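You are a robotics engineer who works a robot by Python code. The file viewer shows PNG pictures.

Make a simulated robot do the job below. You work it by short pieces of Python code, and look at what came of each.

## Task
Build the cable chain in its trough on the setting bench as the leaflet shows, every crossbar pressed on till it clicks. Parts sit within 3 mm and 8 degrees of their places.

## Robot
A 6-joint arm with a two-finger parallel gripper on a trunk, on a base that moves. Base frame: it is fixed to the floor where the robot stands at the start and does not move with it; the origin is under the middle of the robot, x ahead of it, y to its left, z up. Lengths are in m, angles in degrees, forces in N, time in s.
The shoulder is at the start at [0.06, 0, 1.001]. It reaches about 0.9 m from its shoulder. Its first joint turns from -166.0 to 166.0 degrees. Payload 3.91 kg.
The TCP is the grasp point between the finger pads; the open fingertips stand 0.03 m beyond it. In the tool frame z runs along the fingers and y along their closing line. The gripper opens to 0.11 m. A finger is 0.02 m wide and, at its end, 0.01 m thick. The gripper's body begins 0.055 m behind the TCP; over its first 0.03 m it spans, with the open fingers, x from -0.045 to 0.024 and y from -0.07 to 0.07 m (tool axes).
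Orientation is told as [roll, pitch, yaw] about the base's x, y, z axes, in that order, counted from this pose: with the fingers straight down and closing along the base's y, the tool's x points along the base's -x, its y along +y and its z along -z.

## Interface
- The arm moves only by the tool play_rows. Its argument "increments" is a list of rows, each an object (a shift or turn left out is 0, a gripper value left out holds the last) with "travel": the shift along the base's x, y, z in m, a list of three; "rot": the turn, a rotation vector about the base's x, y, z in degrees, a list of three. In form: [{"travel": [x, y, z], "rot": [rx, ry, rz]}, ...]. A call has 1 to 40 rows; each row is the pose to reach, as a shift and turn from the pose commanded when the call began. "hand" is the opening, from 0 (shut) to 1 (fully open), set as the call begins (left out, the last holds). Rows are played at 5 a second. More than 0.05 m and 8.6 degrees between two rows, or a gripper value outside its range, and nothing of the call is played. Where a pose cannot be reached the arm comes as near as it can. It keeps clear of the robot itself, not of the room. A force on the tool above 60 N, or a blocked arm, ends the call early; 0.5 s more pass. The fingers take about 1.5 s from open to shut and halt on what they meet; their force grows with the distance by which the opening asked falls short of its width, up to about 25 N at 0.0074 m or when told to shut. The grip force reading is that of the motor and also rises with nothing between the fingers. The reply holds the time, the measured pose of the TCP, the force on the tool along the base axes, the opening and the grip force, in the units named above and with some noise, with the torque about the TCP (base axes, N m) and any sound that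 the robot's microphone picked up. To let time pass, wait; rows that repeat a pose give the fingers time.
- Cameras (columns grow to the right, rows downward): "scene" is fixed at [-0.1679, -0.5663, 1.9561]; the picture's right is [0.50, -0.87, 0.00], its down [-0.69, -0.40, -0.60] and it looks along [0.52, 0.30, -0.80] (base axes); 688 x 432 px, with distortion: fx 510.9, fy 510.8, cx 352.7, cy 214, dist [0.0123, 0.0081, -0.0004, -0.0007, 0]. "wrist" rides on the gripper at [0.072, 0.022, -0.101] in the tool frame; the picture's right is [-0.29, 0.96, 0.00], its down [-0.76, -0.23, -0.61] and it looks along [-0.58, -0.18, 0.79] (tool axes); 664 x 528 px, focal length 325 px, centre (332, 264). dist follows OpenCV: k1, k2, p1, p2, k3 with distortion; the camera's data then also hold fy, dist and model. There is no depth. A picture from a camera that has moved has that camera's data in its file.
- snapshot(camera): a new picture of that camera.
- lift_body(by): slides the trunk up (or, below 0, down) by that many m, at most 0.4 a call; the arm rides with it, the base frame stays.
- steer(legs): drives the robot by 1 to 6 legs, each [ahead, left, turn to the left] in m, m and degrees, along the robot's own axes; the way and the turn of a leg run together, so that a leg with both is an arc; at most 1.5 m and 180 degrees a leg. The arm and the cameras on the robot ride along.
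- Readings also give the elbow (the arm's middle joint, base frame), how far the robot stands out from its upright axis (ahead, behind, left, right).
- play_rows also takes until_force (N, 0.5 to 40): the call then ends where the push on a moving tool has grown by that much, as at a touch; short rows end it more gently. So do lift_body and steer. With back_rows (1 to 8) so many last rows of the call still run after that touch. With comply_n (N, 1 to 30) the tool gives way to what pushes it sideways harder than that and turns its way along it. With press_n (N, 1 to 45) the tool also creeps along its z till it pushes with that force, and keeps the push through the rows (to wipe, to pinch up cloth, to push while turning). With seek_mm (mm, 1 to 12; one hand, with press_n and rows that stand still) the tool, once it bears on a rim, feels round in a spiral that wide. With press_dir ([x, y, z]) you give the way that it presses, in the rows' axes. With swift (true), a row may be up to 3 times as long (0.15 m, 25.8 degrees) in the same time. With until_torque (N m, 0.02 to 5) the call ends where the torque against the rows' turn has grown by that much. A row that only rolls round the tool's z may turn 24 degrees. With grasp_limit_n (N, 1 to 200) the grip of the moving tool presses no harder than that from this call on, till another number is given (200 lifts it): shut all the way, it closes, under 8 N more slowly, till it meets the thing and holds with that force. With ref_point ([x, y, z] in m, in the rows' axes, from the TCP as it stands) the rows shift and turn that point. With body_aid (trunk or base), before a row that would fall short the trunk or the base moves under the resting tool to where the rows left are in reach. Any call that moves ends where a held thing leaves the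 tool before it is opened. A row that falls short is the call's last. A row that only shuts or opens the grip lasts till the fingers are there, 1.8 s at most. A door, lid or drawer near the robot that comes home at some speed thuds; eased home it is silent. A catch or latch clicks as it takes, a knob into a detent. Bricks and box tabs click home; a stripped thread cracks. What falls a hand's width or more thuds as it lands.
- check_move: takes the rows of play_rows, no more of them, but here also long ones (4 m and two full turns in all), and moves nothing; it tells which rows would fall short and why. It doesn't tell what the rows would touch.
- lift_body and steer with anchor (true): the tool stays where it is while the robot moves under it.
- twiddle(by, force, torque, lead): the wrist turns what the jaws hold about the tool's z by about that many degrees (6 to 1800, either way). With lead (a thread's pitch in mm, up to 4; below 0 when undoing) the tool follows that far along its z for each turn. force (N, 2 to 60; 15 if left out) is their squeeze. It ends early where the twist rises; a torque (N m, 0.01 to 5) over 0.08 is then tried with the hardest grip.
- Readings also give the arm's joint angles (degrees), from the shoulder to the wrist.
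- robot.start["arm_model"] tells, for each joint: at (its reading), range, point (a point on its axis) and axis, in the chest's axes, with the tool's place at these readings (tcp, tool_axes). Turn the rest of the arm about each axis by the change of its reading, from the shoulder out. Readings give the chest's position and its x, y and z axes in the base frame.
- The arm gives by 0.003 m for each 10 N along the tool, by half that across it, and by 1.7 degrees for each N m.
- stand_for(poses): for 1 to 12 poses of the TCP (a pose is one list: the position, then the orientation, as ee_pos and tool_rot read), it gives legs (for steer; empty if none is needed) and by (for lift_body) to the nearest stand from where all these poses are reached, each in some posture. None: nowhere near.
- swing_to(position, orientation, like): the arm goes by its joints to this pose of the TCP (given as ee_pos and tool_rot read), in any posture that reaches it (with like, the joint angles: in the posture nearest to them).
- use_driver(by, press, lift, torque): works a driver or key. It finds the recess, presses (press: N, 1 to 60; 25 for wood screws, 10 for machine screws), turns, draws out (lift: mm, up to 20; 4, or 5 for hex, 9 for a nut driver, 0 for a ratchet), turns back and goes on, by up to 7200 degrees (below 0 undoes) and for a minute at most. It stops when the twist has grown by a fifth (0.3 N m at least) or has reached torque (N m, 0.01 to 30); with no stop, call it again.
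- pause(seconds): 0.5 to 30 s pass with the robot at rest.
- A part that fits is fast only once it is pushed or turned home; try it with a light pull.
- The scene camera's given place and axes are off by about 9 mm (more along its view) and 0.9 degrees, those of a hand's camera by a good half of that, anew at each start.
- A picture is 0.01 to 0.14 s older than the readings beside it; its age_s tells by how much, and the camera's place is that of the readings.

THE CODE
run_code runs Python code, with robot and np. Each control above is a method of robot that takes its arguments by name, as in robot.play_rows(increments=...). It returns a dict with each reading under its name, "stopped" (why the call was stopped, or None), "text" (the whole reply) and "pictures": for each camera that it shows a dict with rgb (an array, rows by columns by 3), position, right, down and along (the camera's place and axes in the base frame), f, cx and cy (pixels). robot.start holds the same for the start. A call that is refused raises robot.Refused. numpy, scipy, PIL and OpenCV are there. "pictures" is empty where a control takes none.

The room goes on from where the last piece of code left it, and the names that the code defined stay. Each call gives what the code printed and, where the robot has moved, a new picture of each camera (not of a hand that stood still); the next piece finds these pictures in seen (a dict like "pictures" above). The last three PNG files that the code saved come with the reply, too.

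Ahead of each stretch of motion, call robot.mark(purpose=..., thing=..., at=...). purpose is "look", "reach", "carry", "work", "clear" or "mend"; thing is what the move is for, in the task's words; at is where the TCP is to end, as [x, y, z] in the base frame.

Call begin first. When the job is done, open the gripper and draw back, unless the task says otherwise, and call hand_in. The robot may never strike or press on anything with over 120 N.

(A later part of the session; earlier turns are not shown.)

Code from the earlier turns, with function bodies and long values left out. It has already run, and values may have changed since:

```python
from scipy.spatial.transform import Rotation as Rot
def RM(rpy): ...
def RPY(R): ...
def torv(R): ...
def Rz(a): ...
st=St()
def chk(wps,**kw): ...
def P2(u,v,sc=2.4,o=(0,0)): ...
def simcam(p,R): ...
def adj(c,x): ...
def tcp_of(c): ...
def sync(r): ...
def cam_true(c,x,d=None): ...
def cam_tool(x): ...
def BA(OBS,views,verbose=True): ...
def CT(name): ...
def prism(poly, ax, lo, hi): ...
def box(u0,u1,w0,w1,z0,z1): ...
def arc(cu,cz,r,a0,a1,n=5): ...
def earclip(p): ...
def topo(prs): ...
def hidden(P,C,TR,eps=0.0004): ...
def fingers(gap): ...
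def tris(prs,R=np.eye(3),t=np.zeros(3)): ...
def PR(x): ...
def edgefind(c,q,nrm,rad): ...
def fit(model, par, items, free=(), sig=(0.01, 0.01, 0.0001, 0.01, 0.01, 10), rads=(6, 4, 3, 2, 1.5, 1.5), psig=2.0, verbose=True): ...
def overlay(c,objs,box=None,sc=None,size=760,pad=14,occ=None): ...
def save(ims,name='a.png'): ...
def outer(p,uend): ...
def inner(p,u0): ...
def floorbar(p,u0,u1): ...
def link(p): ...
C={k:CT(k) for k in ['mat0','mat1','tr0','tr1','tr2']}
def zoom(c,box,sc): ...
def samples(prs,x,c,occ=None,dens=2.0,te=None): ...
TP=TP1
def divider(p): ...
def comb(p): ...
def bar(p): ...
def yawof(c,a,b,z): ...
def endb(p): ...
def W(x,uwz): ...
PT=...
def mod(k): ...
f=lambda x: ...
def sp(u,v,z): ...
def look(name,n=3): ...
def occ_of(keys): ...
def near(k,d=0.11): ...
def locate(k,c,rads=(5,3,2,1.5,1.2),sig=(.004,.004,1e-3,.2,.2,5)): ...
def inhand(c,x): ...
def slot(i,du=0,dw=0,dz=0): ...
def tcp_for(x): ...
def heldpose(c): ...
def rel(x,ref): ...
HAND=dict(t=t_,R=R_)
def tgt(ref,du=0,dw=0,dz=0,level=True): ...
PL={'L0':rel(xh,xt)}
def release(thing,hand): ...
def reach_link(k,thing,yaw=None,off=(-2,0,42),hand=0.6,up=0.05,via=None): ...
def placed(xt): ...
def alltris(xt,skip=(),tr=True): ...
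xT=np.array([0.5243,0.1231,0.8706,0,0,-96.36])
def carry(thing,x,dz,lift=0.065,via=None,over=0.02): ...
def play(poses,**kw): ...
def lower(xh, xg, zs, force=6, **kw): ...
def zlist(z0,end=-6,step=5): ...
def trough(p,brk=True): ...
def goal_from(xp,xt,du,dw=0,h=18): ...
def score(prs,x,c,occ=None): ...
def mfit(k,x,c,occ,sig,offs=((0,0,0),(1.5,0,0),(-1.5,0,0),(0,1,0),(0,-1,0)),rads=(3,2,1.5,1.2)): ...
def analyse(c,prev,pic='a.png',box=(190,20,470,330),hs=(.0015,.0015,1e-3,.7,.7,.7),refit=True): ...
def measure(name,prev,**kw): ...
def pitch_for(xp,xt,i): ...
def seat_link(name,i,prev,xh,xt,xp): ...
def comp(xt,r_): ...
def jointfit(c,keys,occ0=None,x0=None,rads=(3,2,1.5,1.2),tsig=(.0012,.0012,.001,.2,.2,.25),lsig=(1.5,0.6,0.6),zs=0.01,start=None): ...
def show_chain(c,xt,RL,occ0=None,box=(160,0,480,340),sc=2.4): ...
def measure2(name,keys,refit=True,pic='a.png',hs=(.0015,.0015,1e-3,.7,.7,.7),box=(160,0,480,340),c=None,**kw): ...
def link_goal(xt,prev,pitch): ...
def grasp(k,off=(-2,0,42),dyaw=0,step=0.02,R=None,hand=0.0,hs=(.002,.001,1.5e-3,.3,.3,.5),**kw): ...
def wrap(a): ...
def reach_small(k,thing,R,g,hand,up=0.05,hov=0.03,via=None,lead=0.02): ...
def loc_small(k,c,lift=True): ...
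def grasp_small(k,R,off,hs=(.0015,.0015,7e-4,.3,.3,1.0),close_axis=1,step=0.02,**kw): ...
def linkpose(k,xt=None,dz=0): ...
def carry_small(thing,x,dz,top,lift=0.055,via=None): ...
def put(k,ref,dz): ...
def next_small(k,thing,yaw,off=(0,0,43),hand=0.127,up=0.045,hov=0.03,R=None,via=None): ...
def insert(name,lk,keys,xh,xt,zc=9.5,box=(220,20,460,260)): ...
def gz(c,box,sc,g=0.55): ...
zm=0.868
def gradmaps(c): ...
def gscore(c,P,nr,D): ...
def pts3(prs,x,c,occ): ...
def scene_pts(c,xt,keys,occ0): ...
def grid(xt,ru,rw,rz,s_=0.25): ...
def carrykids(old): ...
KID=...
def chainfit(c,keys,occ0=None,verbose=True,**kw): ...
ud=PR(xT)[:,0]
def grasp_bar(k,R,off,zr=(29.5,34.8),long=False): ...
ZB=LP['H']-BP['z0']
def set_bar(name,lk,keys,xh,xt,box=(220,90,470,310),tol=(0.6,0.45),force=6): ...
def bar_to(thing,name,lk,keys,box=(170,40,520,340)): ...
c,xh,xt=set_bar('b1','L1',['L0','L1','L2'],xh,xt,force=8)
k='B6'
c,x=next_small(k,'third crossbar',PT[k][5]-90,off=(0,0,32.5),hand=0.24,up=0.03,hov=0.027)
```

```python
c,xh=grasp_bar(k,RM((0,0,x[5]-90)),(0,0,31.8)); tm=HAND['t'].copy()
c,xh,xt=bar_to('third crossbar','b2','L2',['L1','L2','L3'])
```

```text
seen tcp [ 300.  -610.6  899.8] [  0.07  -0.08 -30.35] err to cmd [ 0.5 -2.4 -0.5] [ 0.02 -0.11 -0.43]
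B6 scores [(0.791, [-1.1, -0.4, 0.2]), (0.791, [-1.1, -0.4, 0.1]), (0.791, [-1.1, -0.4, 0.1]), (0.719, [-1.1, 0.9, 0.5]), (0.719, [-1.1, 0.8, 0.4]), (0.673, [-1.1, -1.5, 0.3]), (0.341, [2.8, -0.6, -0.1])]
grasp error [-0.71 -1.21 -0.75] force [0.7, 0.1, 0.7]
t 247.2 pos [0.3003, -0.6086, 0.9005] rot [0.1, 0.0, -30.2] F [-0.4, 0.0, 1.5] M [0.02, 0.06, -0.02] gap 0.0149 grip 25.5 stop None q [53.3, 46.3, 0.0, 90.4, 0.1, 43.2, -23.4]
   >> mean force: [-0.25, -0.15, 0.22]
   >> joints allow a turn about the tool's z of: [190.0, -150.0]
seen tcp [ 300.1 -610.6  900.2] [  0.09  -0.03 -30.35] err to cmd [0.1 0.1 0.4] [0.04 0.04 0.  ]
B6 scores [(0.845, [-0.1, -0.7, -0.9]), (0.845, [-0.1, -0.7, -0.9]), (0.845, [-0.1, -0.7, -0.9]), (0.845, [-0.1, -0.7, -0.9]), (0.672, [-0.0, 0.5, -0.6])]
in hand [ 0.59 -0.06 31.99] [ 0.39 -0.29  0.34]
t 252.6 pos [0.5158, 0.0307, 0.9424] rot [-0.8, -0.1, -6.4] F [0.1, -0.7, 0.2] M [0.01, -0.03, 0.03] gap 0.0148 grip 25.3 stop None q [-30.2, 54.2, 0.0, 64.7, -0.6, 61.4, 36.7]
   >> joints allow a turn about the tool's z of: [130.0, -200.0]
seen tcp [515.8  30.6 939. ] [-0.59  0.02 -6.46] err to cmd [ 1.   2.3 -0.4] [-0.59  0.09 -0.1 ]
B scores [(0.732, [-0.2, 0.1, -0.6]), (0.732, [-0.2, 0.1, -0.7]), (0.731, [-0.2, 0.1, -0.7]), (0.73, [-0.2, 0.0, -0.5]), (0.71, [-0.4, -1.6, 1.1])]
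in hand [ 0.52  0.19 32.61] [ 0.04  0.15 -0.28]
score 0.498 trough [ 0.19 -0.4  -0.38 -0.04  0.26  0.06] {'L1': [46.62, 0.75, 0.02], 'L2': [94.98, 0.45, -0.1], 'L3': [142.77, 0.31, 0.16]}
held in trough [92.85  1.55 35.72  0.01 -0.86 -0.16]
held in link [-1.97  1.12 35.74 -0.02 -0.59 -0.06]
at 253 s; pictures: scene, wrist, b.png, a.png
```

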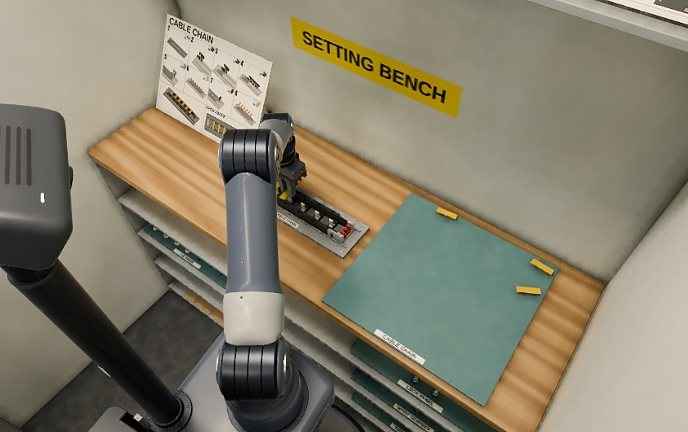

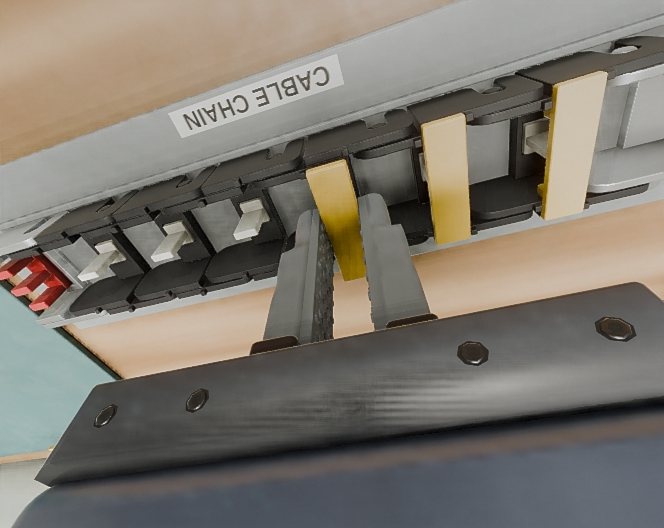

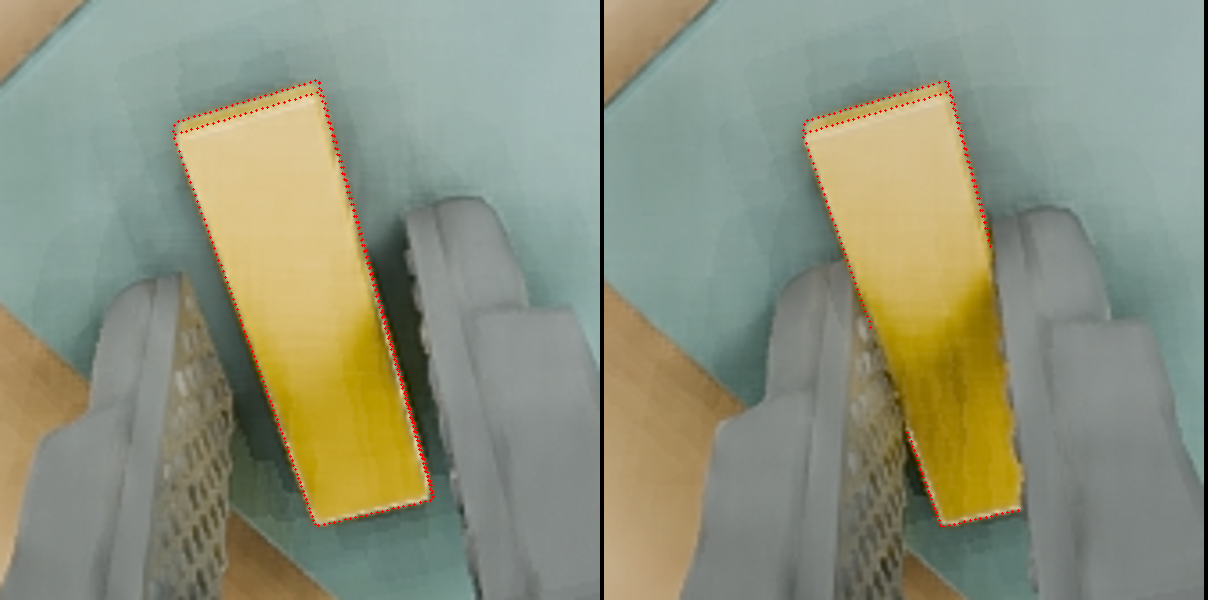

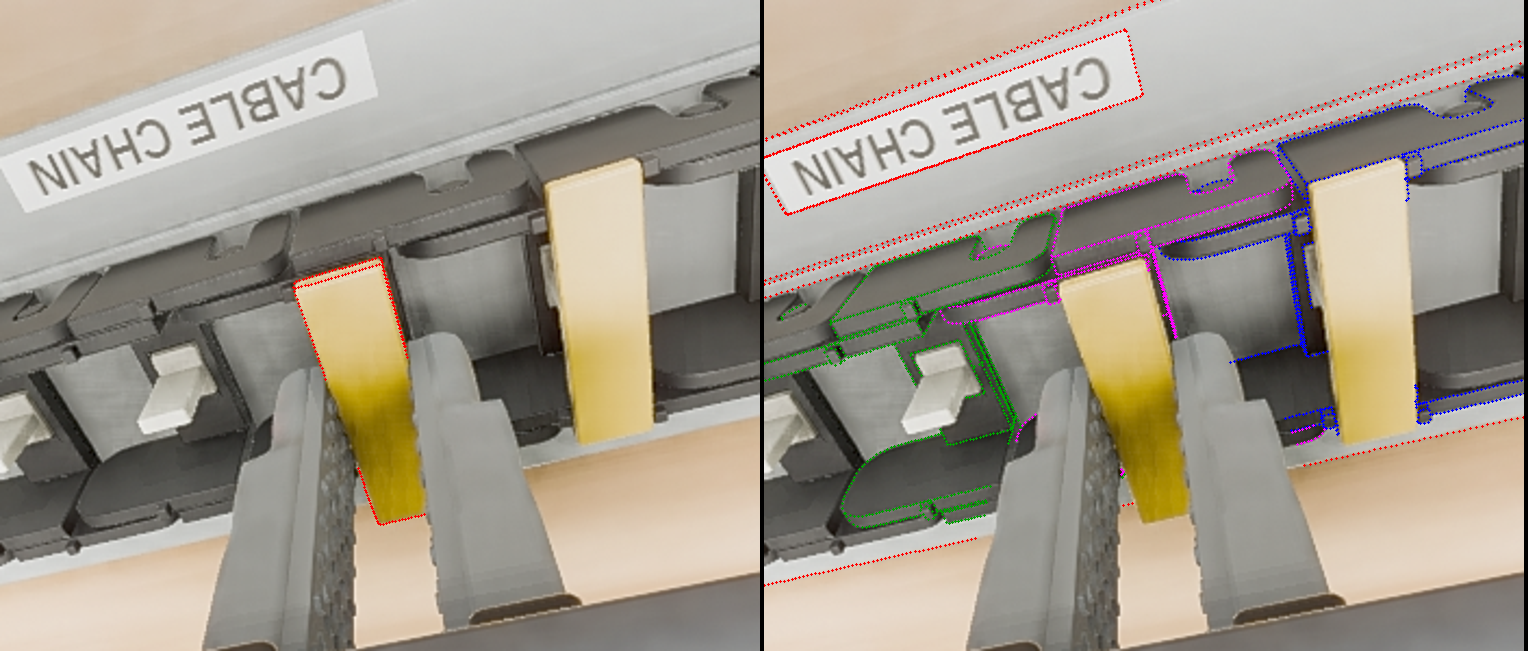

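```python
c,xh,xt=set_bar('b2','L2',['L1','L2','L3'],xh,xt,force=8)
```

```text
e [-1.97  1.12 35.74 -0.02 -0.59 -0.06]
t 253.4 pos [0.5134, 0.028, 0.937] rot [-0.2, -0.2, -6.0] F [-0.2, 0.7, -0.4] M [0.01, 0.01, -0.01] gap 0.0148 grip 25.3 stop None q [-29.8, 54.0, 0.0, 66.0, -0.1, 59.9, 35.6]
   >> joints allow a turn about the tool's z of: [130.0, -200.0]
seen tcp [514.5  27.4 935.8] [ 0.01  0.03 -5.93] err to cmd [ 0.1 -1.  -0.8] [0.01 0.03 0.48]
score 0.504 trough [ 0.3   0.44  0.26 -0.12  0.23  0.08] {'L1': [46.59, 0.77, -0.03], 'L2': [94.89, 0.46, -0.17], 'L3': [142.68, 0.32, 0.17]}
held in trough [95.76 -0.32 31.79  0.09 -0.22  0.36]
e [ 1.   -0.71 31.79 -0.03  0.01  0.53]
t 254.0 pos [0.5138, 0.0284, 0.9377] rot [-0.1, -0.1, -6.4] F [-0.6, 0.3, 0.5] M [-0.02, -0.03, -0.05] gap 0.0148 grip 24.5 stop None q [-29.8, 53.9, 0.0, 65.8, -0.1, 60.2, 36.1]
   >> joints allow a turn about the tool's z of: [130.0, -200.0]
seen tcp [515.3  25.8 938.6] [-0.05  0.04 -6.59] err to cmd [ 0.  -2.5  1.3] [-0.04  0.05 -0.13]
score 0.508 trough [ 1.45  0.49  1.63 -0.03  0.24 -0.08] {'L1': [46.51, 0.78, 0.04], 'L2': [94.81, 0.48, -0.13], 'L3': [142.67, 0.34, 0.21]}
held in trough [96.13  0.91 33.24 -0.01 -0.29 -0.16]
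e [ 1.45  0.46 33.24 -0.04 -0.05 -0.02]
t 254.7 pos [0.5145, 0.0284, 0.9381] rot [-0.1, -0.1, -6.4] F [0.3, -0.7, 0.1] M [0.01, -0.02, 0.01] gap 0.0148 grip 24.9 stop None q [-29.8, 54.0, 0.0, 65.6, -0.1, 60.3, 36.1]
   >> joints allow a turn about the tool's z of: [130.0, -200.0]
seen tcp [515.   27.9 936.8] [ 0.02  0.06 -6.46] err to cmd [-0.   0.6 -1.8] [0.03 0.06 0.11]
score 0.512 trough [ 0.01  0.07 -0.4  -0.12  0.34  0.04] {'L1': [46.53, 0.8, 0.01], 'L2': [94.87, 0.49, -0.12], 'L3': [142.71, 0.34, 0.19]}
held in trough [95.45  0.5  33.68  0.05 -0.32 -0.14]
e [ 0.78  0.08 33.68 -0.06  0.02 -0.03]
t 256.6 pos [0.5129, 0.0294, 0.9303] rot [0.0, -0.1, -6.4] F [-0.3, -0.4, 0.3] M [-0.04, 0.02, 0.0] gap 0.0148 grip 24.8 stop stopped in row 6: the force on the tool changed by as much as was asked; the commanded pose now lies on the row's line, as far along as the tool got q [-30.0, 54.8, 0.0, 65.8, 0.0, 59.2, 36.1]
   >> joints allow a turn about the tool's z of: [130.0, -200.0]
   >> heard: snap
   >> stopped in row 6: the force on the tool changed by as much as was asked; the commanded pose now lies on the row's line, as far along as the tool got
seen tcp [514.3  29.2 928.2] [ 0.16 -0.02 -6.5 ] err to cmd [ 1.4 -0.2 -2.1] [ 0.17  0.06 -0.1 ]
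score 0.489 trough [ 0.63  0.16 -0.53  0.1   0.28 -0.05] {'L1': [46.23, 0.38, -0.04], 'L2': [93.87, 0.06, -0.14], 'L3': [141.86, 0.35, 0.06]}
held in trough [93.62 -0.07 25.06 -0.08 -0.12 -0.09]
held in link [-0.12 -0.18 25.06  0.02  0.16  0.04]
at 257 s; pictures: scene, wrist, a.png
```

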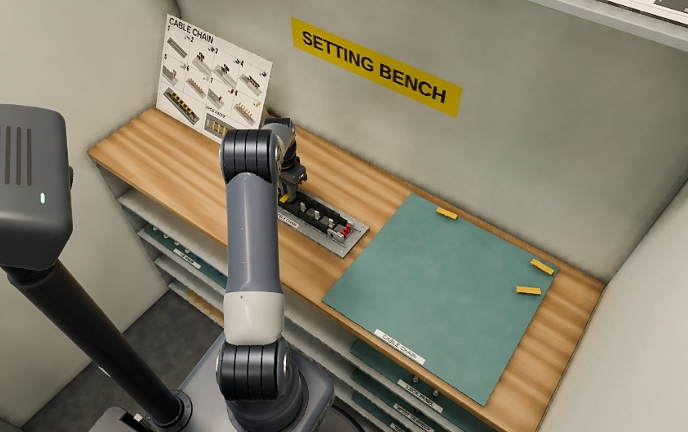

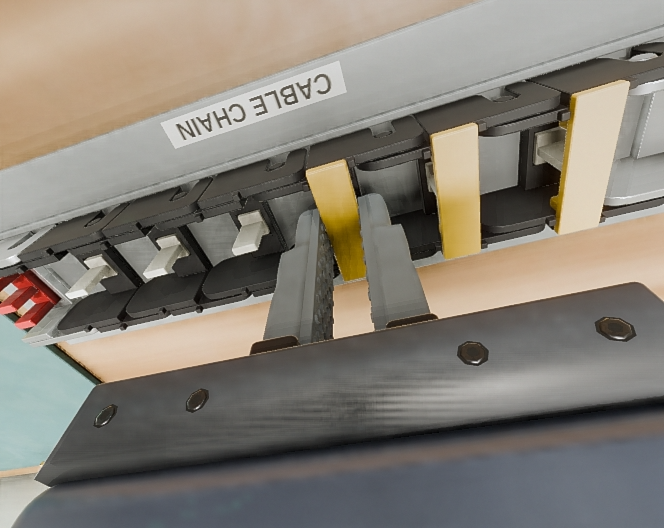

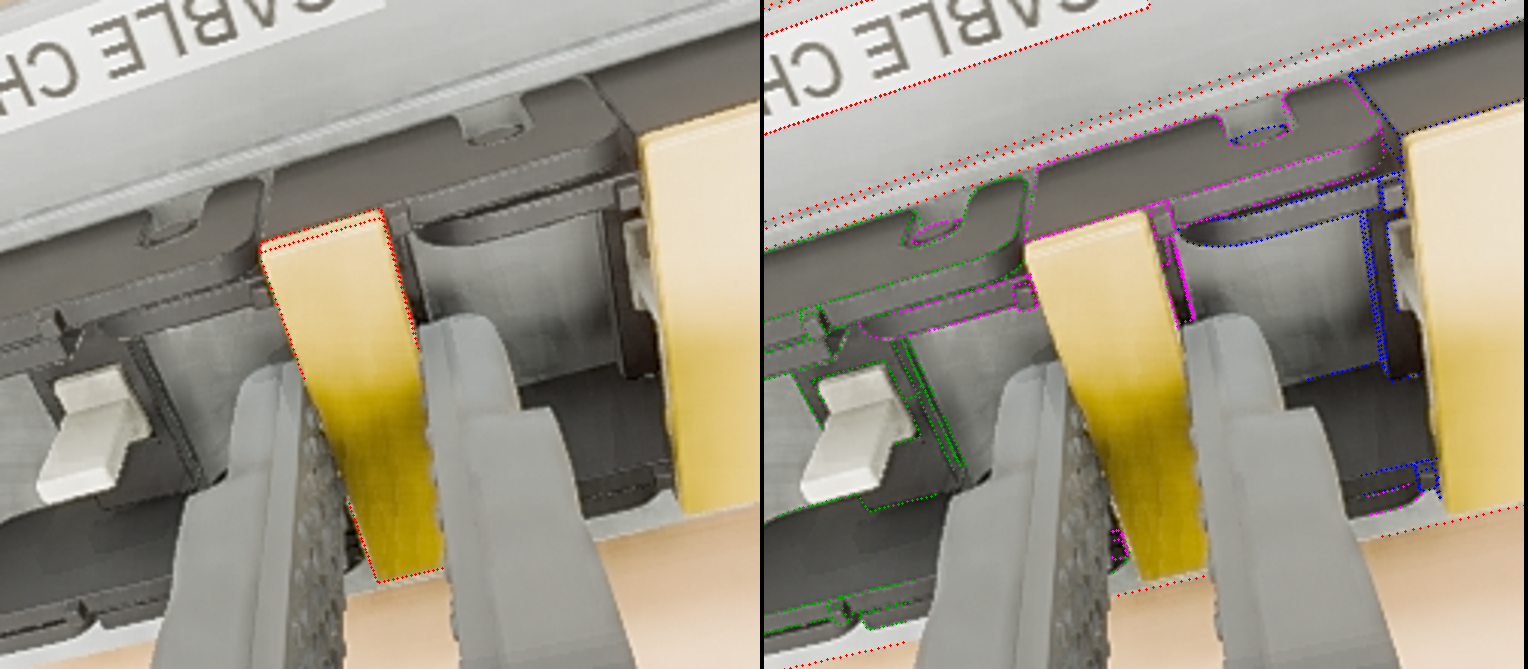

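```python
keep={k_:v.copy() for k_,v in PL.items()}
for nm in ['b1a0','b1b','b2','b2b']:
    cc=C[nm]; x_=heldpose(cc); oc=tris(mod('B'),PR(x_),x_[:3]); PL.update({k_:v.copy() for k_,v in keep.items()})
    if nm.startswith('b1'): PL['Bb'][2]=300
    xt_,RL=chainfit(cc,['L0','L1','L2','L3','L4','L5'],oc)
PL.update({k_:v.copy() for k_,v in keep.items()})
save([show_chain(cc,xt_,RL,oc,box=(0,0,664,360),sc=2.4)])
```

```text
score 0.491 trough [-1.6  -0.21  0.17 -0.12  0.24 -0.03] {'L0': [-0.4, 0.35, -0.1], 'L1': [47.49, 0.19, -0.04], 'L2': [95.27, 0.26, 0.05], 'L3': [142.9, 0.24, 0.12], 'L4': [194.39, 0.58, 0.14], 'L5': [242.87, 0.75, 0.15]}
  shift L5 [-2.5  -0.25  0.  ] 1.16
score 0.51 trough [-0.23  0.23  1.2  -0.04  0.2  -0.05] {'L0': [-0.35, 0.49, 0.01], 'L1': [47.43, 0.88, -0.1], 'L2': [95.22, 0.45, -0.01], 'L3': [143.0, 0.29, 0.09], 'L4': [194.72, 0.68, -0.16], 'L5': [237.92, 0.76, 0.43]}
  shift L0 [-1.5  0.   0. ] 1.08
  shift L4 [-2.5  0.   0. ] 1.2
score 0.511 trough [ 0.17 -0.36 -0.5   0.    0.21  0.05] {'L0': [-0.77, 0.56, -0.06], 'L1': [46.59, 0.75, -0.01], 'L2': [95.0, 0.46, -0.09], 'L3': [142.76, 0.31, 0.17], 'L4': [190.28, 0.62, 0.18], 'L5': [241.81, 0.77, 0.08]}
  shift L4 [-2.5  0.   0. ] 1.2
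score 0.506 trough [ 0.61  0.16 -0.55  0.06  0.2  -0.06] {'L0': [-0.95, 0.59, -0.08], 'L1': [46.3, 0.35, -0.07], 'L2': [93.89, 0.01, -0.14], 'L3': [141.81, 0.3, 0.03], 'L4': [190.09, 0.62, -0.04], 'L5': [241.92, 0.89, -0.21]}
at 257 s; pictures: a.png
```

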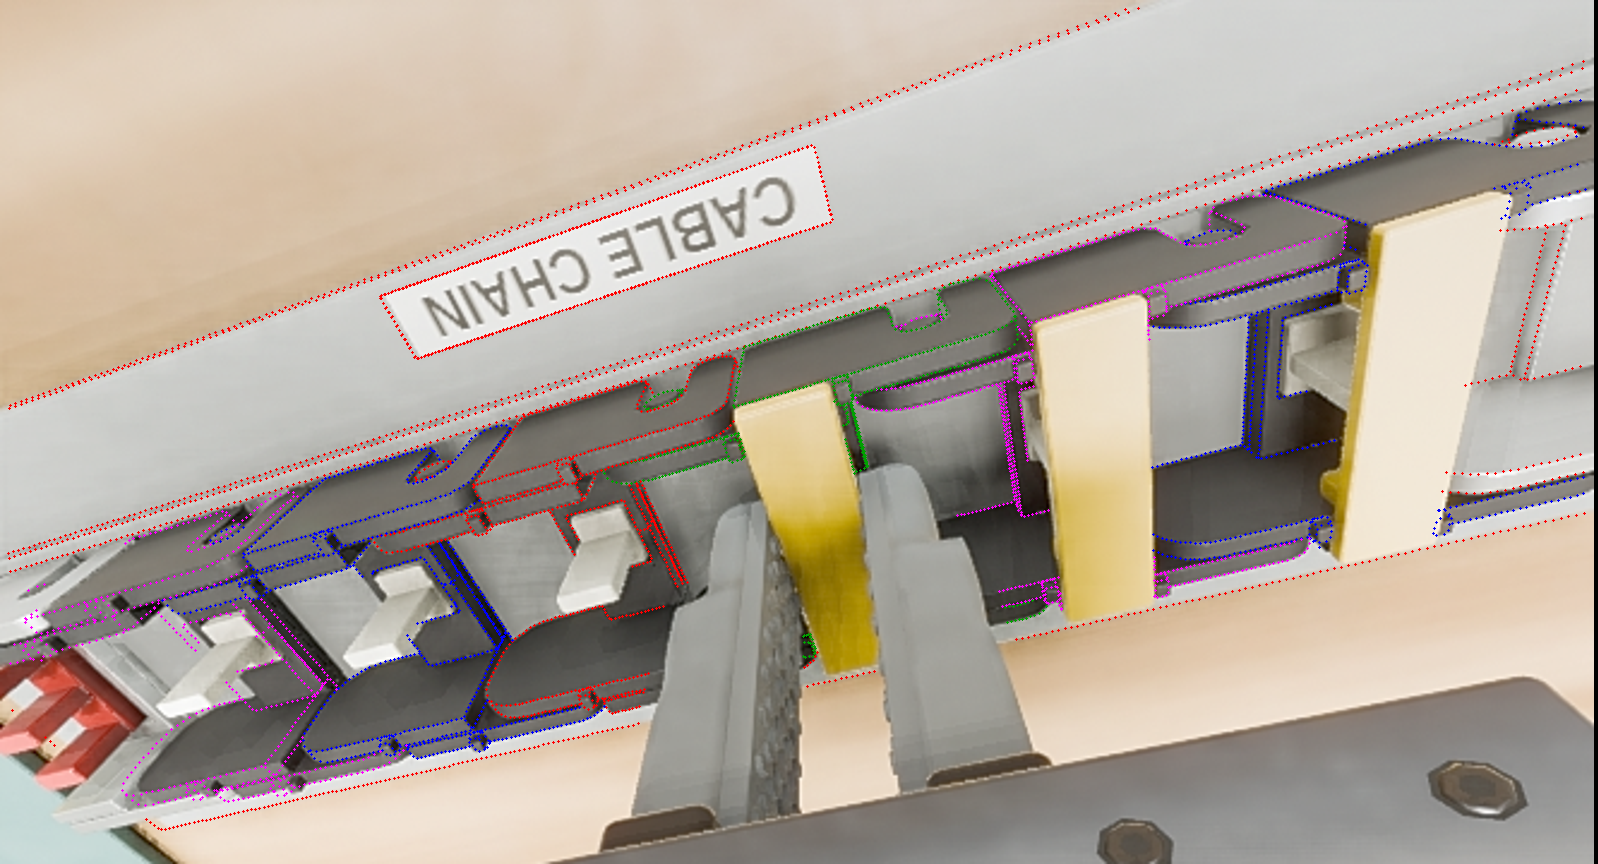

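```python
TP.update(u1=319.8,sB=306.2,ru1=309.8); xT0=xT.copy()
for k_,u in dict(L0=-0.95,L1=46.3,L2=93.9,L3=141.8,L4=190.0,L5=237.7,E=285.0).items(): PL[k_][0]=u
PL['L3'][1]=0.3; PL['L4'][1]=0.6; PL['L5'][1]=0.6
PL['Bc']=PL['L2']+np.array([0,0,ZB,0,0,0])
for k_,v in KID.items():
    if k_ in PL: PL[k_][[0,1,5]]=PL[v][[0,1,5]]
def setref(u): xT[:3]=xT0[:3]+ud*0.007*u/1000
r=release('third crossbar',0.24)
k='B5'; c,x=next_small(k,'fourth crossbar',PT[k][5]-90,off=(0,0,32.5),hand=0.24,up=0.03,hov=0.027)
```

```text
t 261.7 pos [0.5664, -0.6298, 0.9294] rot [0.3, -0.1, -67.3] F [-0.4, 1.2, -0.2] M [0.03, 0.01, 0.02] gap 0.0259 grip 0.1 stop None q [35.5, 71.6, 0.0, 31.6, 0.1, 76.5, 31.6]
   >> joints allow a turn about the tool's z of: [140.0, -200.0]
seen tcp [ 565.7 -629.9  928.9] [  0.28  -0.04 -67.42] err to cmd [ 1.2 -0.1  1.4] [ 0.07 -0.27 -0.  ]
B5 scores [(0.818, [-1.4, -0.1, 1.1]), (0.818, [-1.4, -0.1, 1.1]), (0.818, [-1.4, -0.1, 1.1]), (0.818, [-1.4, -0.2, 1.0]), (0.2, [1.6, -0.3, 0.6])]
B5 [ 563.3 -630.4  868.4] [ 0.1  0.1 22.6]
at 262 s; pictures: scene, wrist, c.png
```

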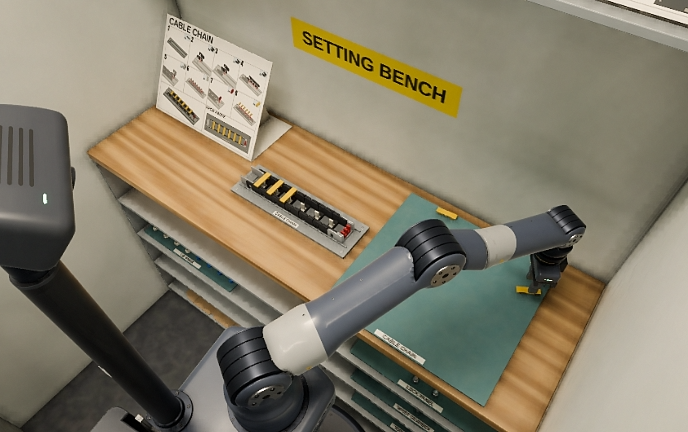

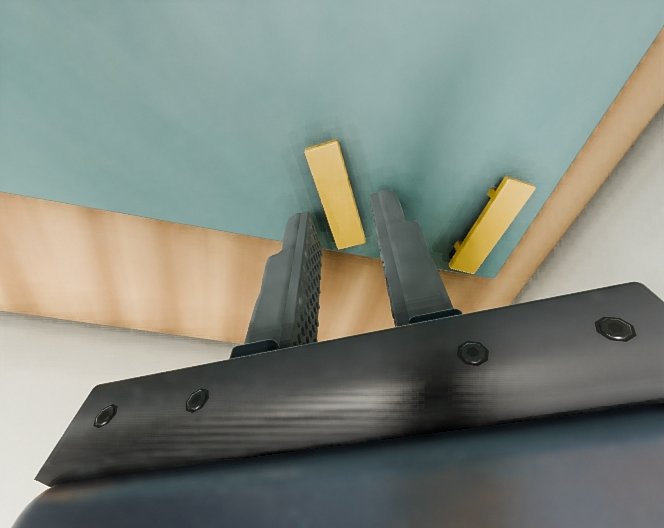

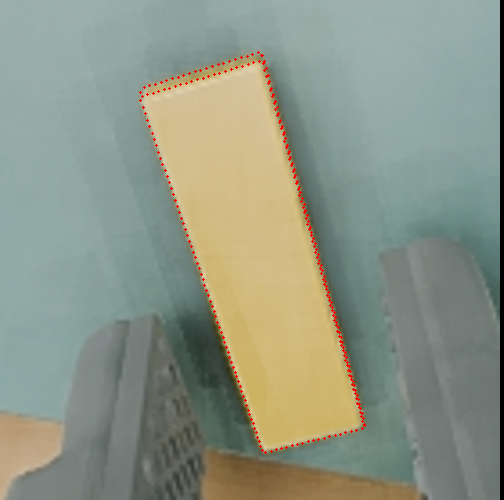

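```python
loc_small('B4',c)
setref(142)
c,xh=grasp_bar(k,RM((0,0,x[5]-90)),(0,0,32.0))
c,xh,xt=bar_to('fourth crossbar','b3','L3',['L2','L3','L4'])
```

```text
B4 scores [(0.81, [-1.5, -0.2, 1.0]), (0.81, [-1.5, -0.2, 1.0]), (0.81, [-1.5, -0.2, 1.0]), (0.81, [-1.5, -0.2, 1.0]), (0.81, [-1.4, -0.2, 1.0])]
B4 [ 644.9 -639.5  868.3] [ -0.   -0.1 -10.5]
seen tcp [ 562.1 -630.9  899.6] [ -0.22  -0.14 -67.42] err to cmd [-1.2 -0.5 -0.8] [-0.22  0.15  0.03]
B5 scores [(0.832, [0.3, -1.6, -0.3]), (0.831, [0.3, -1.5, -0.2]), (0.749, [0.3, -0.2, 0.1]), (0.749, [0.3, -0.2, 0.1]), (0.749, [0.3, -0.2, 0.1]), (0.749, [0.3, -0.3, -0.0]), (0.747, [0.3, -0.2, 0.1])]
grasp error [-1.67  1.59 -0.47] force [0.4, 1.8, 0.4]
t 264.1 pos [0.5622, -0.6305, 0.8999] rot [-0.5, -0.2, -67.4] F [0.1, -0.3, 0.3] M [0.02, -0.02, -0.04] gap 0.0148 grip 25.0 stop None q [35.5, 73.3, 0.0, 33.3, -0.4, 73.4, 31.8]
   >> mean force: [-0.29, -0.21, 0.0]
   >> joints allow a turn about the tool's z of: [140.0, -200.0]
seen tcp [ 562.2 -630.2  900.5] [ -0.21  -0.1  -67.53] err to cmd [0.1 0.7 0.9] [ 0.04  0.01 -0.1 ]
B5 scores [(0.845, [-0.0, -0.6, -0.7]), (0.845, [-0.0, -0.6, -0.6]), (0.845, [-0.0, -0.6, -0.6]), (0.845, [-0.0, -0.6, -0.6]), (0.651, [0.0, 0.7, -0.3])]
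in hand [-2.14 -0.05 32.19] [ 0.22 -0.26 -0.08]
t 269.4 pos [0.5051, -0.0182, 0.9397] rot [-0.2, 0.1, -6.5] F [0.2, 0.3, -0.3] M [0.01, -0.01, -0.01] gap 0.0147 grip 25.5 stop None q [-26.1, 50.1, 0.0, 73.2, -0.2, 56.9, 32.6]
   >> joints allow a turn about the tool's z of: [140.0, -200.0]
seen tcp [505.  -18.1 938.8] [-0.23  0.11 -6.63] err to cmd [-1.6  0.6 -0.8] [-0.22  0.13 -0.33]
B scores [(0.67, [-0.4, -1.7, 1.3]), (0.658, [0.1, 0.0, -0.6]), (0.657, [0.1, 0.0, -0.5]), (0.656, [0.1, 0.0, -0.5]), (0.653, [0.1, -0.1, -0.4])]
in hand [-0.41  0.45 30.92] [ 0.   -0.08 -0.43]
score 0.488 trough [-0.25  0.89 -0.06  0.16  0.15  0.04] {'L2': [93.37, 0.14, -0.08], 'L3': [142.04, 0.44, -0.2], 'L4': [190.08, 0.7, 0.16]}
held in trough [141.7   -4.02  36.79  -0.27  -0.38  -0.3 ]
held in link [-0.23 -4.57 36.74 -0.11 -0.23 -0.11]
at 269 s; pictures: scene, wrist, b.png, a.png
```

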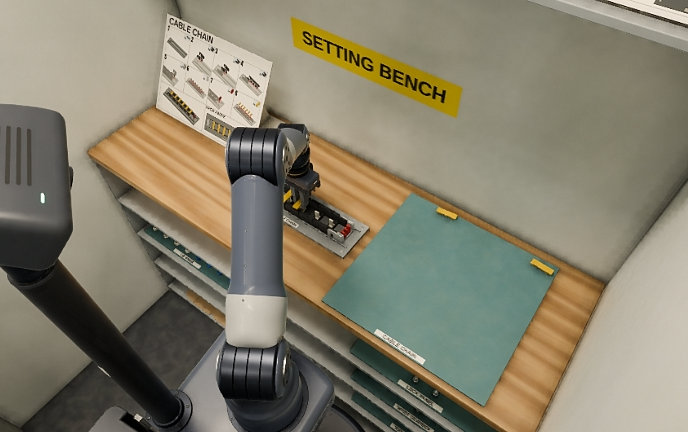

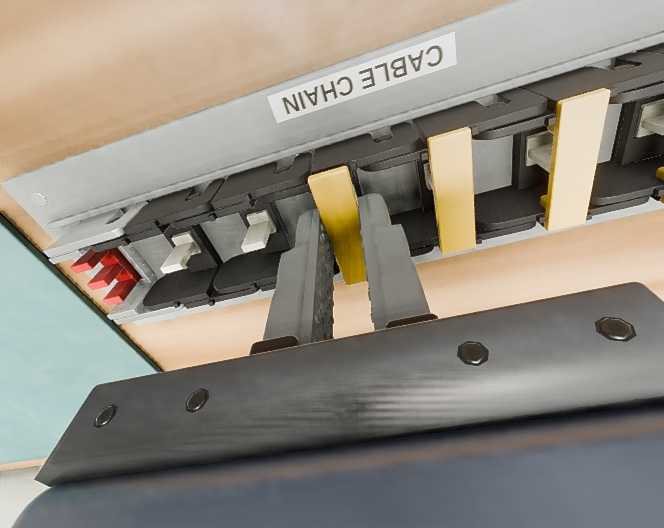

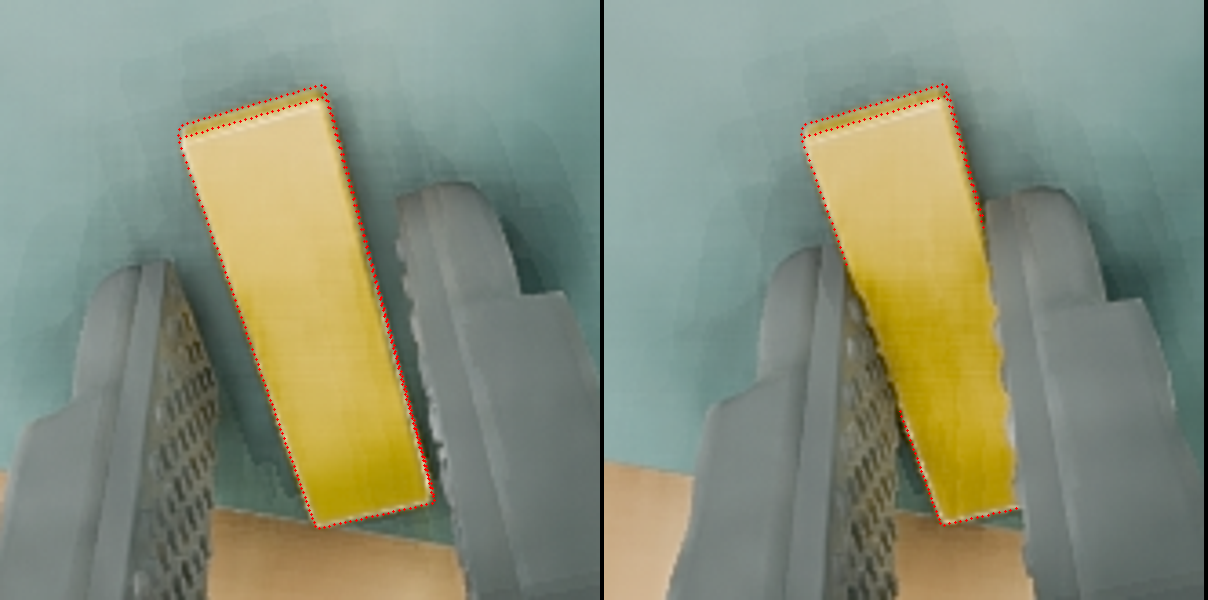

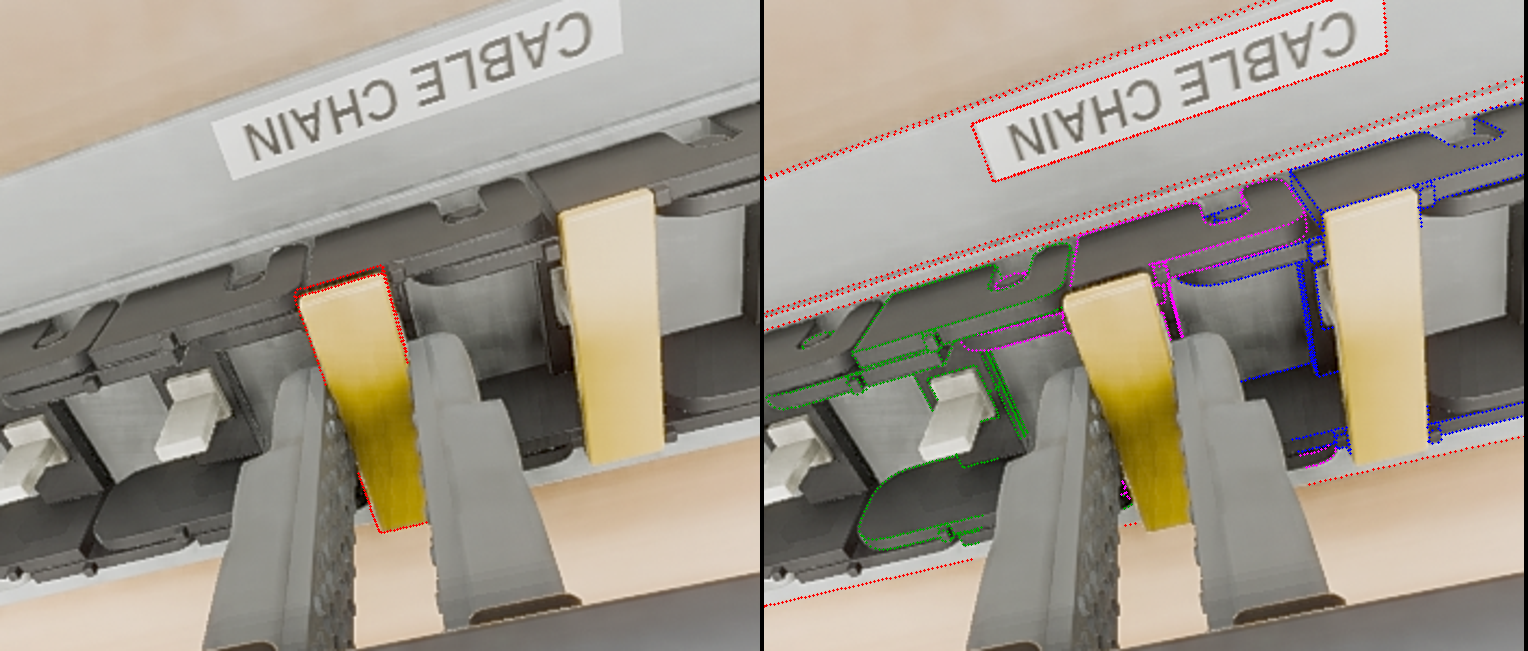

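```python
import inspect
print(HAND, st.p, RPY(st.R), xh, xt, PL)
```

```text
{'t': array([-0.00041048,  0.        ,  0.03092373]), 'R': array([[ 0., -1.,  0.],
       [-1., -0.,  0.],
       [ 0.,  0., -1.]]), 'k': 'B5', 't1': array([0.00619835, 0.00037374, 0.03909368]), 'R1': array([[ 0.00280064, -0.99991014, -0.00858731],
       [-0.99994758, -0.00275466, -0.00874859],
       [ 0.00864105,  0.00861959, -0.99982681]]), 't0': array([0.00586459, 0.        , 0.03963045]), 'Rn': array([[-0.,  1.,  0.],
       [ 1.,  0.,  0.],
       [ 0.,  0., -1.]])} [ 0.5050437  -0.01805173  0.93876929] [-0.23123983  0.10524896 -6.62873255] [  0.50538021  -0.01821712   0.90784862  -0.10524982  -0.23123944 -96.62830777] [  0.52510004   0.12225831   0.87144295   0.16484683   0.14953473 -96.32445551] {'L0': array([-0.95      ,  0.4759094 ,  0.00290684,  0.        ,  0.        , -0.01432798]), 'L1': array([46.3       ,  0.37804614,  0.00051667,  0.        ,  0.        , -0.03626162]), 'L2': array([93.37361033,  0.14236732, -0.00335085,  0.        ,  0.        , -0.08441755]), 'L3': array([142.04184326,   0.43923247,   0.03528961,   0.        ,   0.        ,  -0.19587297]), 'L4': array([190.08345002,   0.69874736,   0.00880803,   0.        ,   0.        ,   0.16279037]), 'L5': array([237.7       ,   0.6       ,   0.01747003,   0.        ,   0.        ,   0.02630476]), 'E': array([285.        ,   0.36890224,  -0.00304591,   0.        ,   0.        ,   0.0834378 ]), 'Da': array([-0.95      ,  0.4759094 ,  3.00181113,  0.        ,  0.        , -0.01432798]), 'Db': array([46.3       ,  0.37804614,  3.        ,  0.        ,  0.        , -0.03626162]), 'Dc': array([93.37361033,  0.14236732,  2.99372455,  0.        ,  0.        , -0.08441755]), 'Dd': array([142.04184326,   0.43923247,   3.        ,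   0.        ,   0.        ,  -0.19587297]), 'De': array([190.08345002,   0.69874736,   3.        ,   0.        ,   0.        ,   0.16279037]), 'Df': array([237.7       ,   0.6       ,   3.        ,   0.        ,   0.        ,   0.02630476]), 'Ka': array([285.        ,   0.36890224,   2.99695409,   0.        ,   0.        ,   0.0834378 ]), 'Ba': array([-0.95      ,  0.4759094 , 24.40135208,  0.        ,  0.        , -0.01432798]), 'Bb': array([46.3       ,  0.37804614, 24.40331923,  0.        ,  0.        , -0.03626162]), 'Bc': array([93.37361033,  0.14236732, 24.39215788,  0.        ,  0.        , -0.08441755])}
at 269 s; pictures: none, as the robot has not moved
```

```python
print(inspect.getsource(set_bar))
HAND['t']=np.array([-0.00215,0,0.0327]); xh=heldpose(c)
print(rel(xh,linkpose('L3',xt)).round(2))
box=(170,40,520,340)
save([overlay(c,[(mod('B'),xh)],box=box,sc=760/(box[2]-box[0]),occ=alltris(xt))],'a.png')
```

```text
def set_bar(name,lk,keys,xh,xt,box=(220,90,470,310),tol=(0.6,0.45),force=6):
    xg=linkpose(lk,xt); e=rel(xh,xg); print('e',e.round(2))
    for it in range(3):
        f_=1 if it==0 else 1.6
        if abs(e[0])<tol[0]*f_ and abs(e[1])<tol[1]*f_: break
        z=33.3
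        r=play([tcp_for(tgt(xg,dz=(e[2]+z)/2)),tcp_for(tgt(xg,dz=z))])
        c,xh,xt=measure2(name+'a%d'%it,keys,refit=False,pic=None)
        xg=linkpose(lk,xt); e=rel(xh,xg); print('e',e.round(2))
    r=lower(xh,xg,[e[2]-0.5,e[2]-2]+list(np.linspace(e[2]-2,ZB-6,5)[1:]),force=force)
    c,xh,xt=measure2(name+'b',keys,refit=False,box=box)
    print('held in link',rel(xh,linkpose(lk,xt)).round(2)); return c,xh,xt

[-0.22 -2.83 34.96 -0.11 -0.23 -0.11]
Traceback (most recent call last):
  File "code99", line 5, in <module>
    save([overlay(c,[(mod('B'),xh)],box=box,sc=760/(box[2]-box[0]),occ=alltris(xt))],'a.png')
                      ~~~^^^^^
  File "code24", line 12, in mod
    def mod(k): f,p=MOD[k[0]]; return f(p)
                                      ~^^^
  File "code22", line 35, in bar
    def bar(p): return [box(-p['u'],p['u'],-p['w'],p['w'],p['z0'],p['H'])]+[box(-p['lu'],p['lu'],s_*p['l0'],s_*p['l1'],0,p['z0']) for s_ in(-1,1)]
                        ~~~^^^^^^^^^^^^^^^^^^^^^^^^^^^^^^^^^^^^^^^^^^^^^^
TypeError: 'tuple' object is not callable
at 269 s; pictures: none, as the robot has not moved
```

```python
def box(u0,u1,w0,w1,z0,z1): return prism([(u0,w0),(u1,w0),(u1,w1),(u0,w1)],'z',z0,z1)
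bx=(170,40,520,340)
save([overlay(c,[(mod('B'),xh)],box=bx,sc=760/(bx[2]-bx[0]),occ=alltris(xt))],'a.png')
```

```text
at 269 s; pictures: a.png
```

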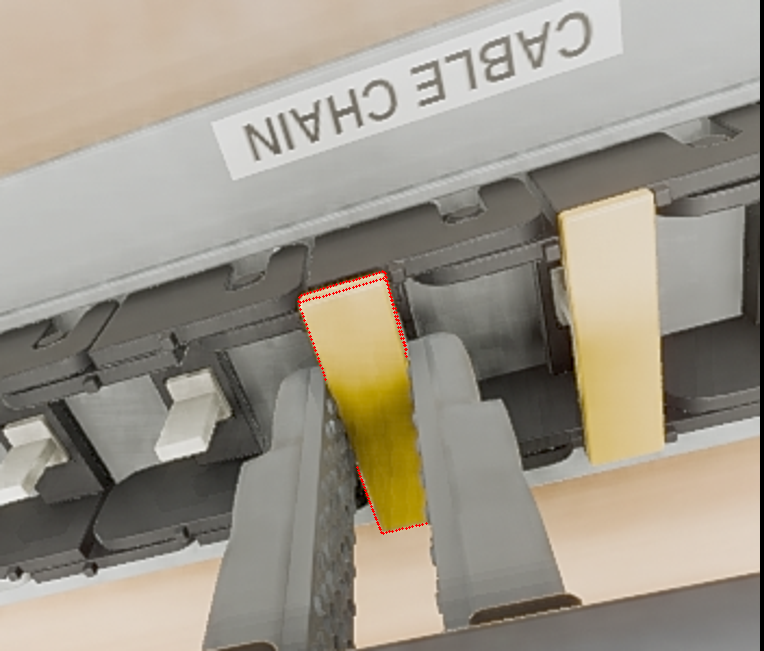

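```python
robot.mark(purpose='work',thing='fourth crossbar',at=tcp_for(linkpose('L3',xt,dz=ZB))[0].round(3).tolist())
c,xh,xt=set_bar('b3','L3',['L2','L3','L4'],xh,xt,force=8)
```

```text
e [-0.22 -2.83 34.96 -0.11 -0.23 -0.11]
t 270.1 pos [0.5076, -0.0197, 0.9379] rot [-0.1, -0.3, -6.1] F [-0.9, -0.9, -0.3] M [-0.01, -0.05, 0.01] gap 0.0147 grip 25.2 stop None q [-25.8, 50.5, 0.0, 72.9, -0.2, 56.4, 31.8]
   >> joints allow a turn about the tool's z of: [140.0, -200.0]
seen tcp [508.4 -17.9 936.7] [ 0.04 -0.18 -6.13] err to cmd [ 0.6  0.8 -0.4] [ 0.01 -0.19  0.39]
score 0.491 trough [-2.02  0.65 -0.19  0.06  0.13 -0.  ] {'L2': [94.31, 0.09, -0.13], 'L3': [142.83, 0.34, -0.14], 'L4': [190.86, 0.68, 0.04]}
held in trough [142.86   1.44  33.06   0.12  -0.1    0.23]
e [ 0.11  1.07 33.02  0.18  0.04  0.37]
t 270.8 pos [0.5068, -0.0192, 0.9378] rot [0.3, 0.1, -6.6] F [-0.1, 0.3, -0.7] M [-0.02, -0.01, -0.01] gap 0.0147 grip 25.1 stop None q [-25.6, 50.4, 0.0, 72.9, 0.4, 56.5, 31.7]
   >> joints allow a turn about the tool's z of: [140.0, -200.0]
seen tcp [508.6 -19.2 936.9] [ 0.36  0.13 -6.67] err to cmd [ 1.2 -1.5 -0.1] [ 0.37  0.08 -0.17]
score 0.488 trough [-1.53  1.11 -0.15  0.1   0.09 -0.04] {'L2': [94.4, 0.07, -0.12], 'L3': [142.78, 0.34, -0.07], 'L4': [190.83, 0.65, 0.08]}
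held in trough [143.42   1.29  33.1   -0.22   0.27  -0.27]
e [ 0.7   0.89 33.06 -0.13  0.36 -0.2 ]
t 271.3 pos [0.5055, -0.0165, 0.9377] rot [-0.2, -0.2, -6.6] F [-0.3, 1.1, -0.2] M [0.01, 0.03, 0.0] gap 0.0147 grip 24.9 stop None q [-26.0, 50.4, 0.0, 72.9, -0.3, 56.6, 32.5]
   >> joints allow a turn about the tool's z of: [140.0, -200.0]
seen tcp [507.6 -17.6 937.1] [-0.18 -0.17 -6.6 ] err to cmd [-0.2  0.6 -0.1] [-0.19 -0.15 -0.13]
score 0.507 trough [-1.62  0.31 -0.32  0.14 -0.01  0.05] {'L2': [94.36, 0.08, -0.12], 'L3': [142.83, 0.34, -0.13], 'L4': [190.8, 0.64, 0.11]}
held in trough [142.4    0.83  33.19   0.03  -0.16  -0.29]
e [-0.44  0.4  33.15  0.17 -0.18 -0.16]
t 273.1 pos [0.5064, -0.0192, 0.9296] rot [0.1, 0.1, -6.1] F [0.0, 1.2, -0.1] M [0.05, -0.01, -0.01] gap 0.0147 grip 25.1 stop stopped in row 6: the force on the tool changed by as much as was asked; the commanded pose now lies on the row's line, as far along as the tool got q [-25.8, 51.2, 0.0, 73.2, 0.0, 55.6, 31.7]
   >> joints allow a turn about the tool's z of: [140.0, -200.0]
   >> heard: snap
   >> stopped in row 6: the force on the tool changed by as much as was asked; the commanded pose now lies on the row's line, as far along as the tool got
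seen tcp [506.5 -17.9 929. ] [ 0.13  0.11 -6.16] err to cmd [ 0.1  1.3 -0.6] [ 0.03  0.01 -0.06]
score 0.493 trough [-1.83 -0.19 -0.07  0.15  0.11  0.03] {'L2': [94.4, 0.2, -0.09], 'L3': [142.85, 0.34, -0.02], 'L4': [190.34, 0.6, 0.26]}
held in trough [142.77   0.24  25.16  -0.26   0.02   0.17]
held in link [-0.03 -0.16 25.12 -0.11  0.13  0.2 ]
at 273 s; pictures: scene, wrist, a.png
```

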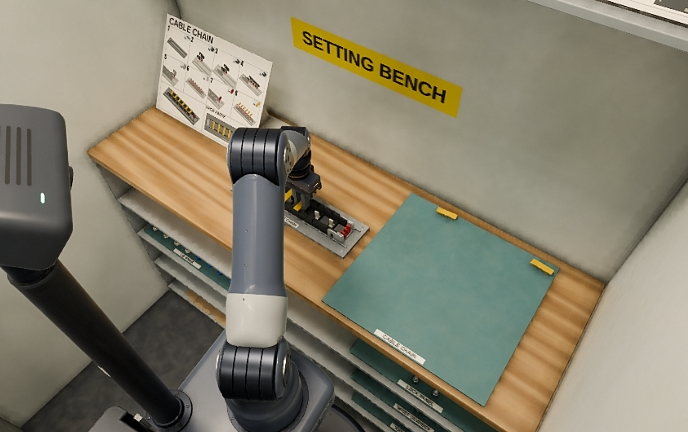

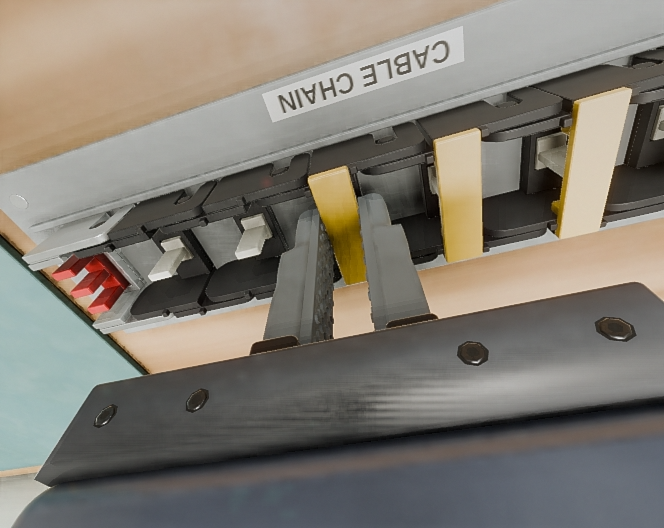

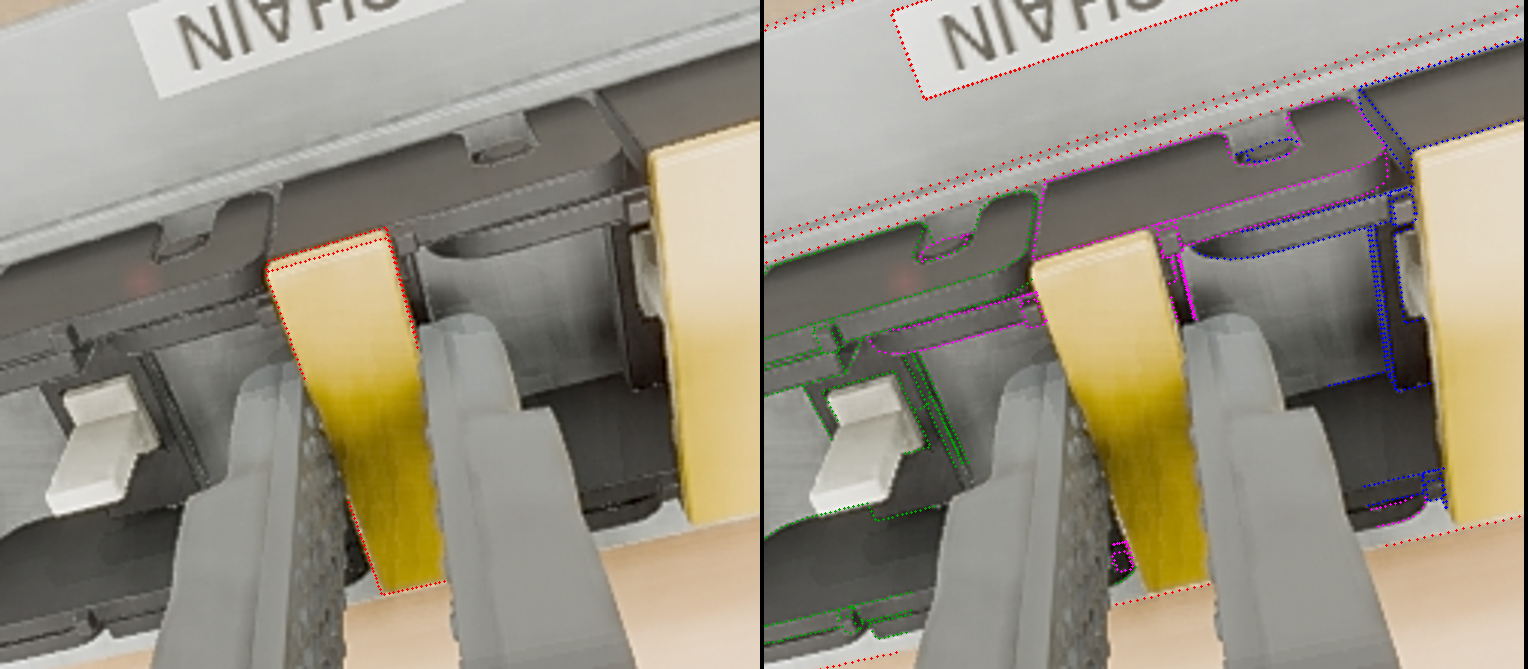

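```python
print(PT)
def leanR(yaw,th): return Rz(yaw)@Rot.from_euler('y',-th,degrees=True).as_matrix()@RM((0,0,0))
def leanoff(th,ztip=5.5):
    s,c_=np.sin(np.radians(th)),np.cos(np.radians(th))
    return (-29.3*s+(8.4-ztip)*s/c_,0,ztip+29.3*c_)
for k,th in (('B3',12),('B4',17)):
    x=np.array(PT[k],float); x[2]=zm; x[3:5]=0; R=leanR(x[5],th); g=W(x,leanoff(th))
    print(k,g,RPY(R),R[:,2],R[:,0])
    chk([(st.p+[0,0,0.045],st.R),(g-0.03*R[:,2],R),(g,R)])
```

```text
{'B3': array([ 0.6888219 , -0.36665998,  0.86767392, -0.08057349, -0.015865  , -0.67473213]), 'B4': array([  0.64491786,  -0.63948672,   0.8683043 ,  -0.01464259,  -0.071763  , -10.45976661])}
B3 [ 0.68334688 -0.3665955   0.90215972] [  0.         -12.          -0.67473213] [ 0.20789727 -0.00244837 -0.9781476 ] [-0.97807978  0.01151869 -0.20791169]
14 every row is in reach
B4 [ 0.6373656  -0.63809248  0.90151973] [  0.         -17.         -10.45976661] [ 0.28751326 -0.05307863 -0.95630476] [-0.94041349  0.17361238 -0.2923717 ]
20 every row is in reach
at 273 s; pictures: scene, wrist
```

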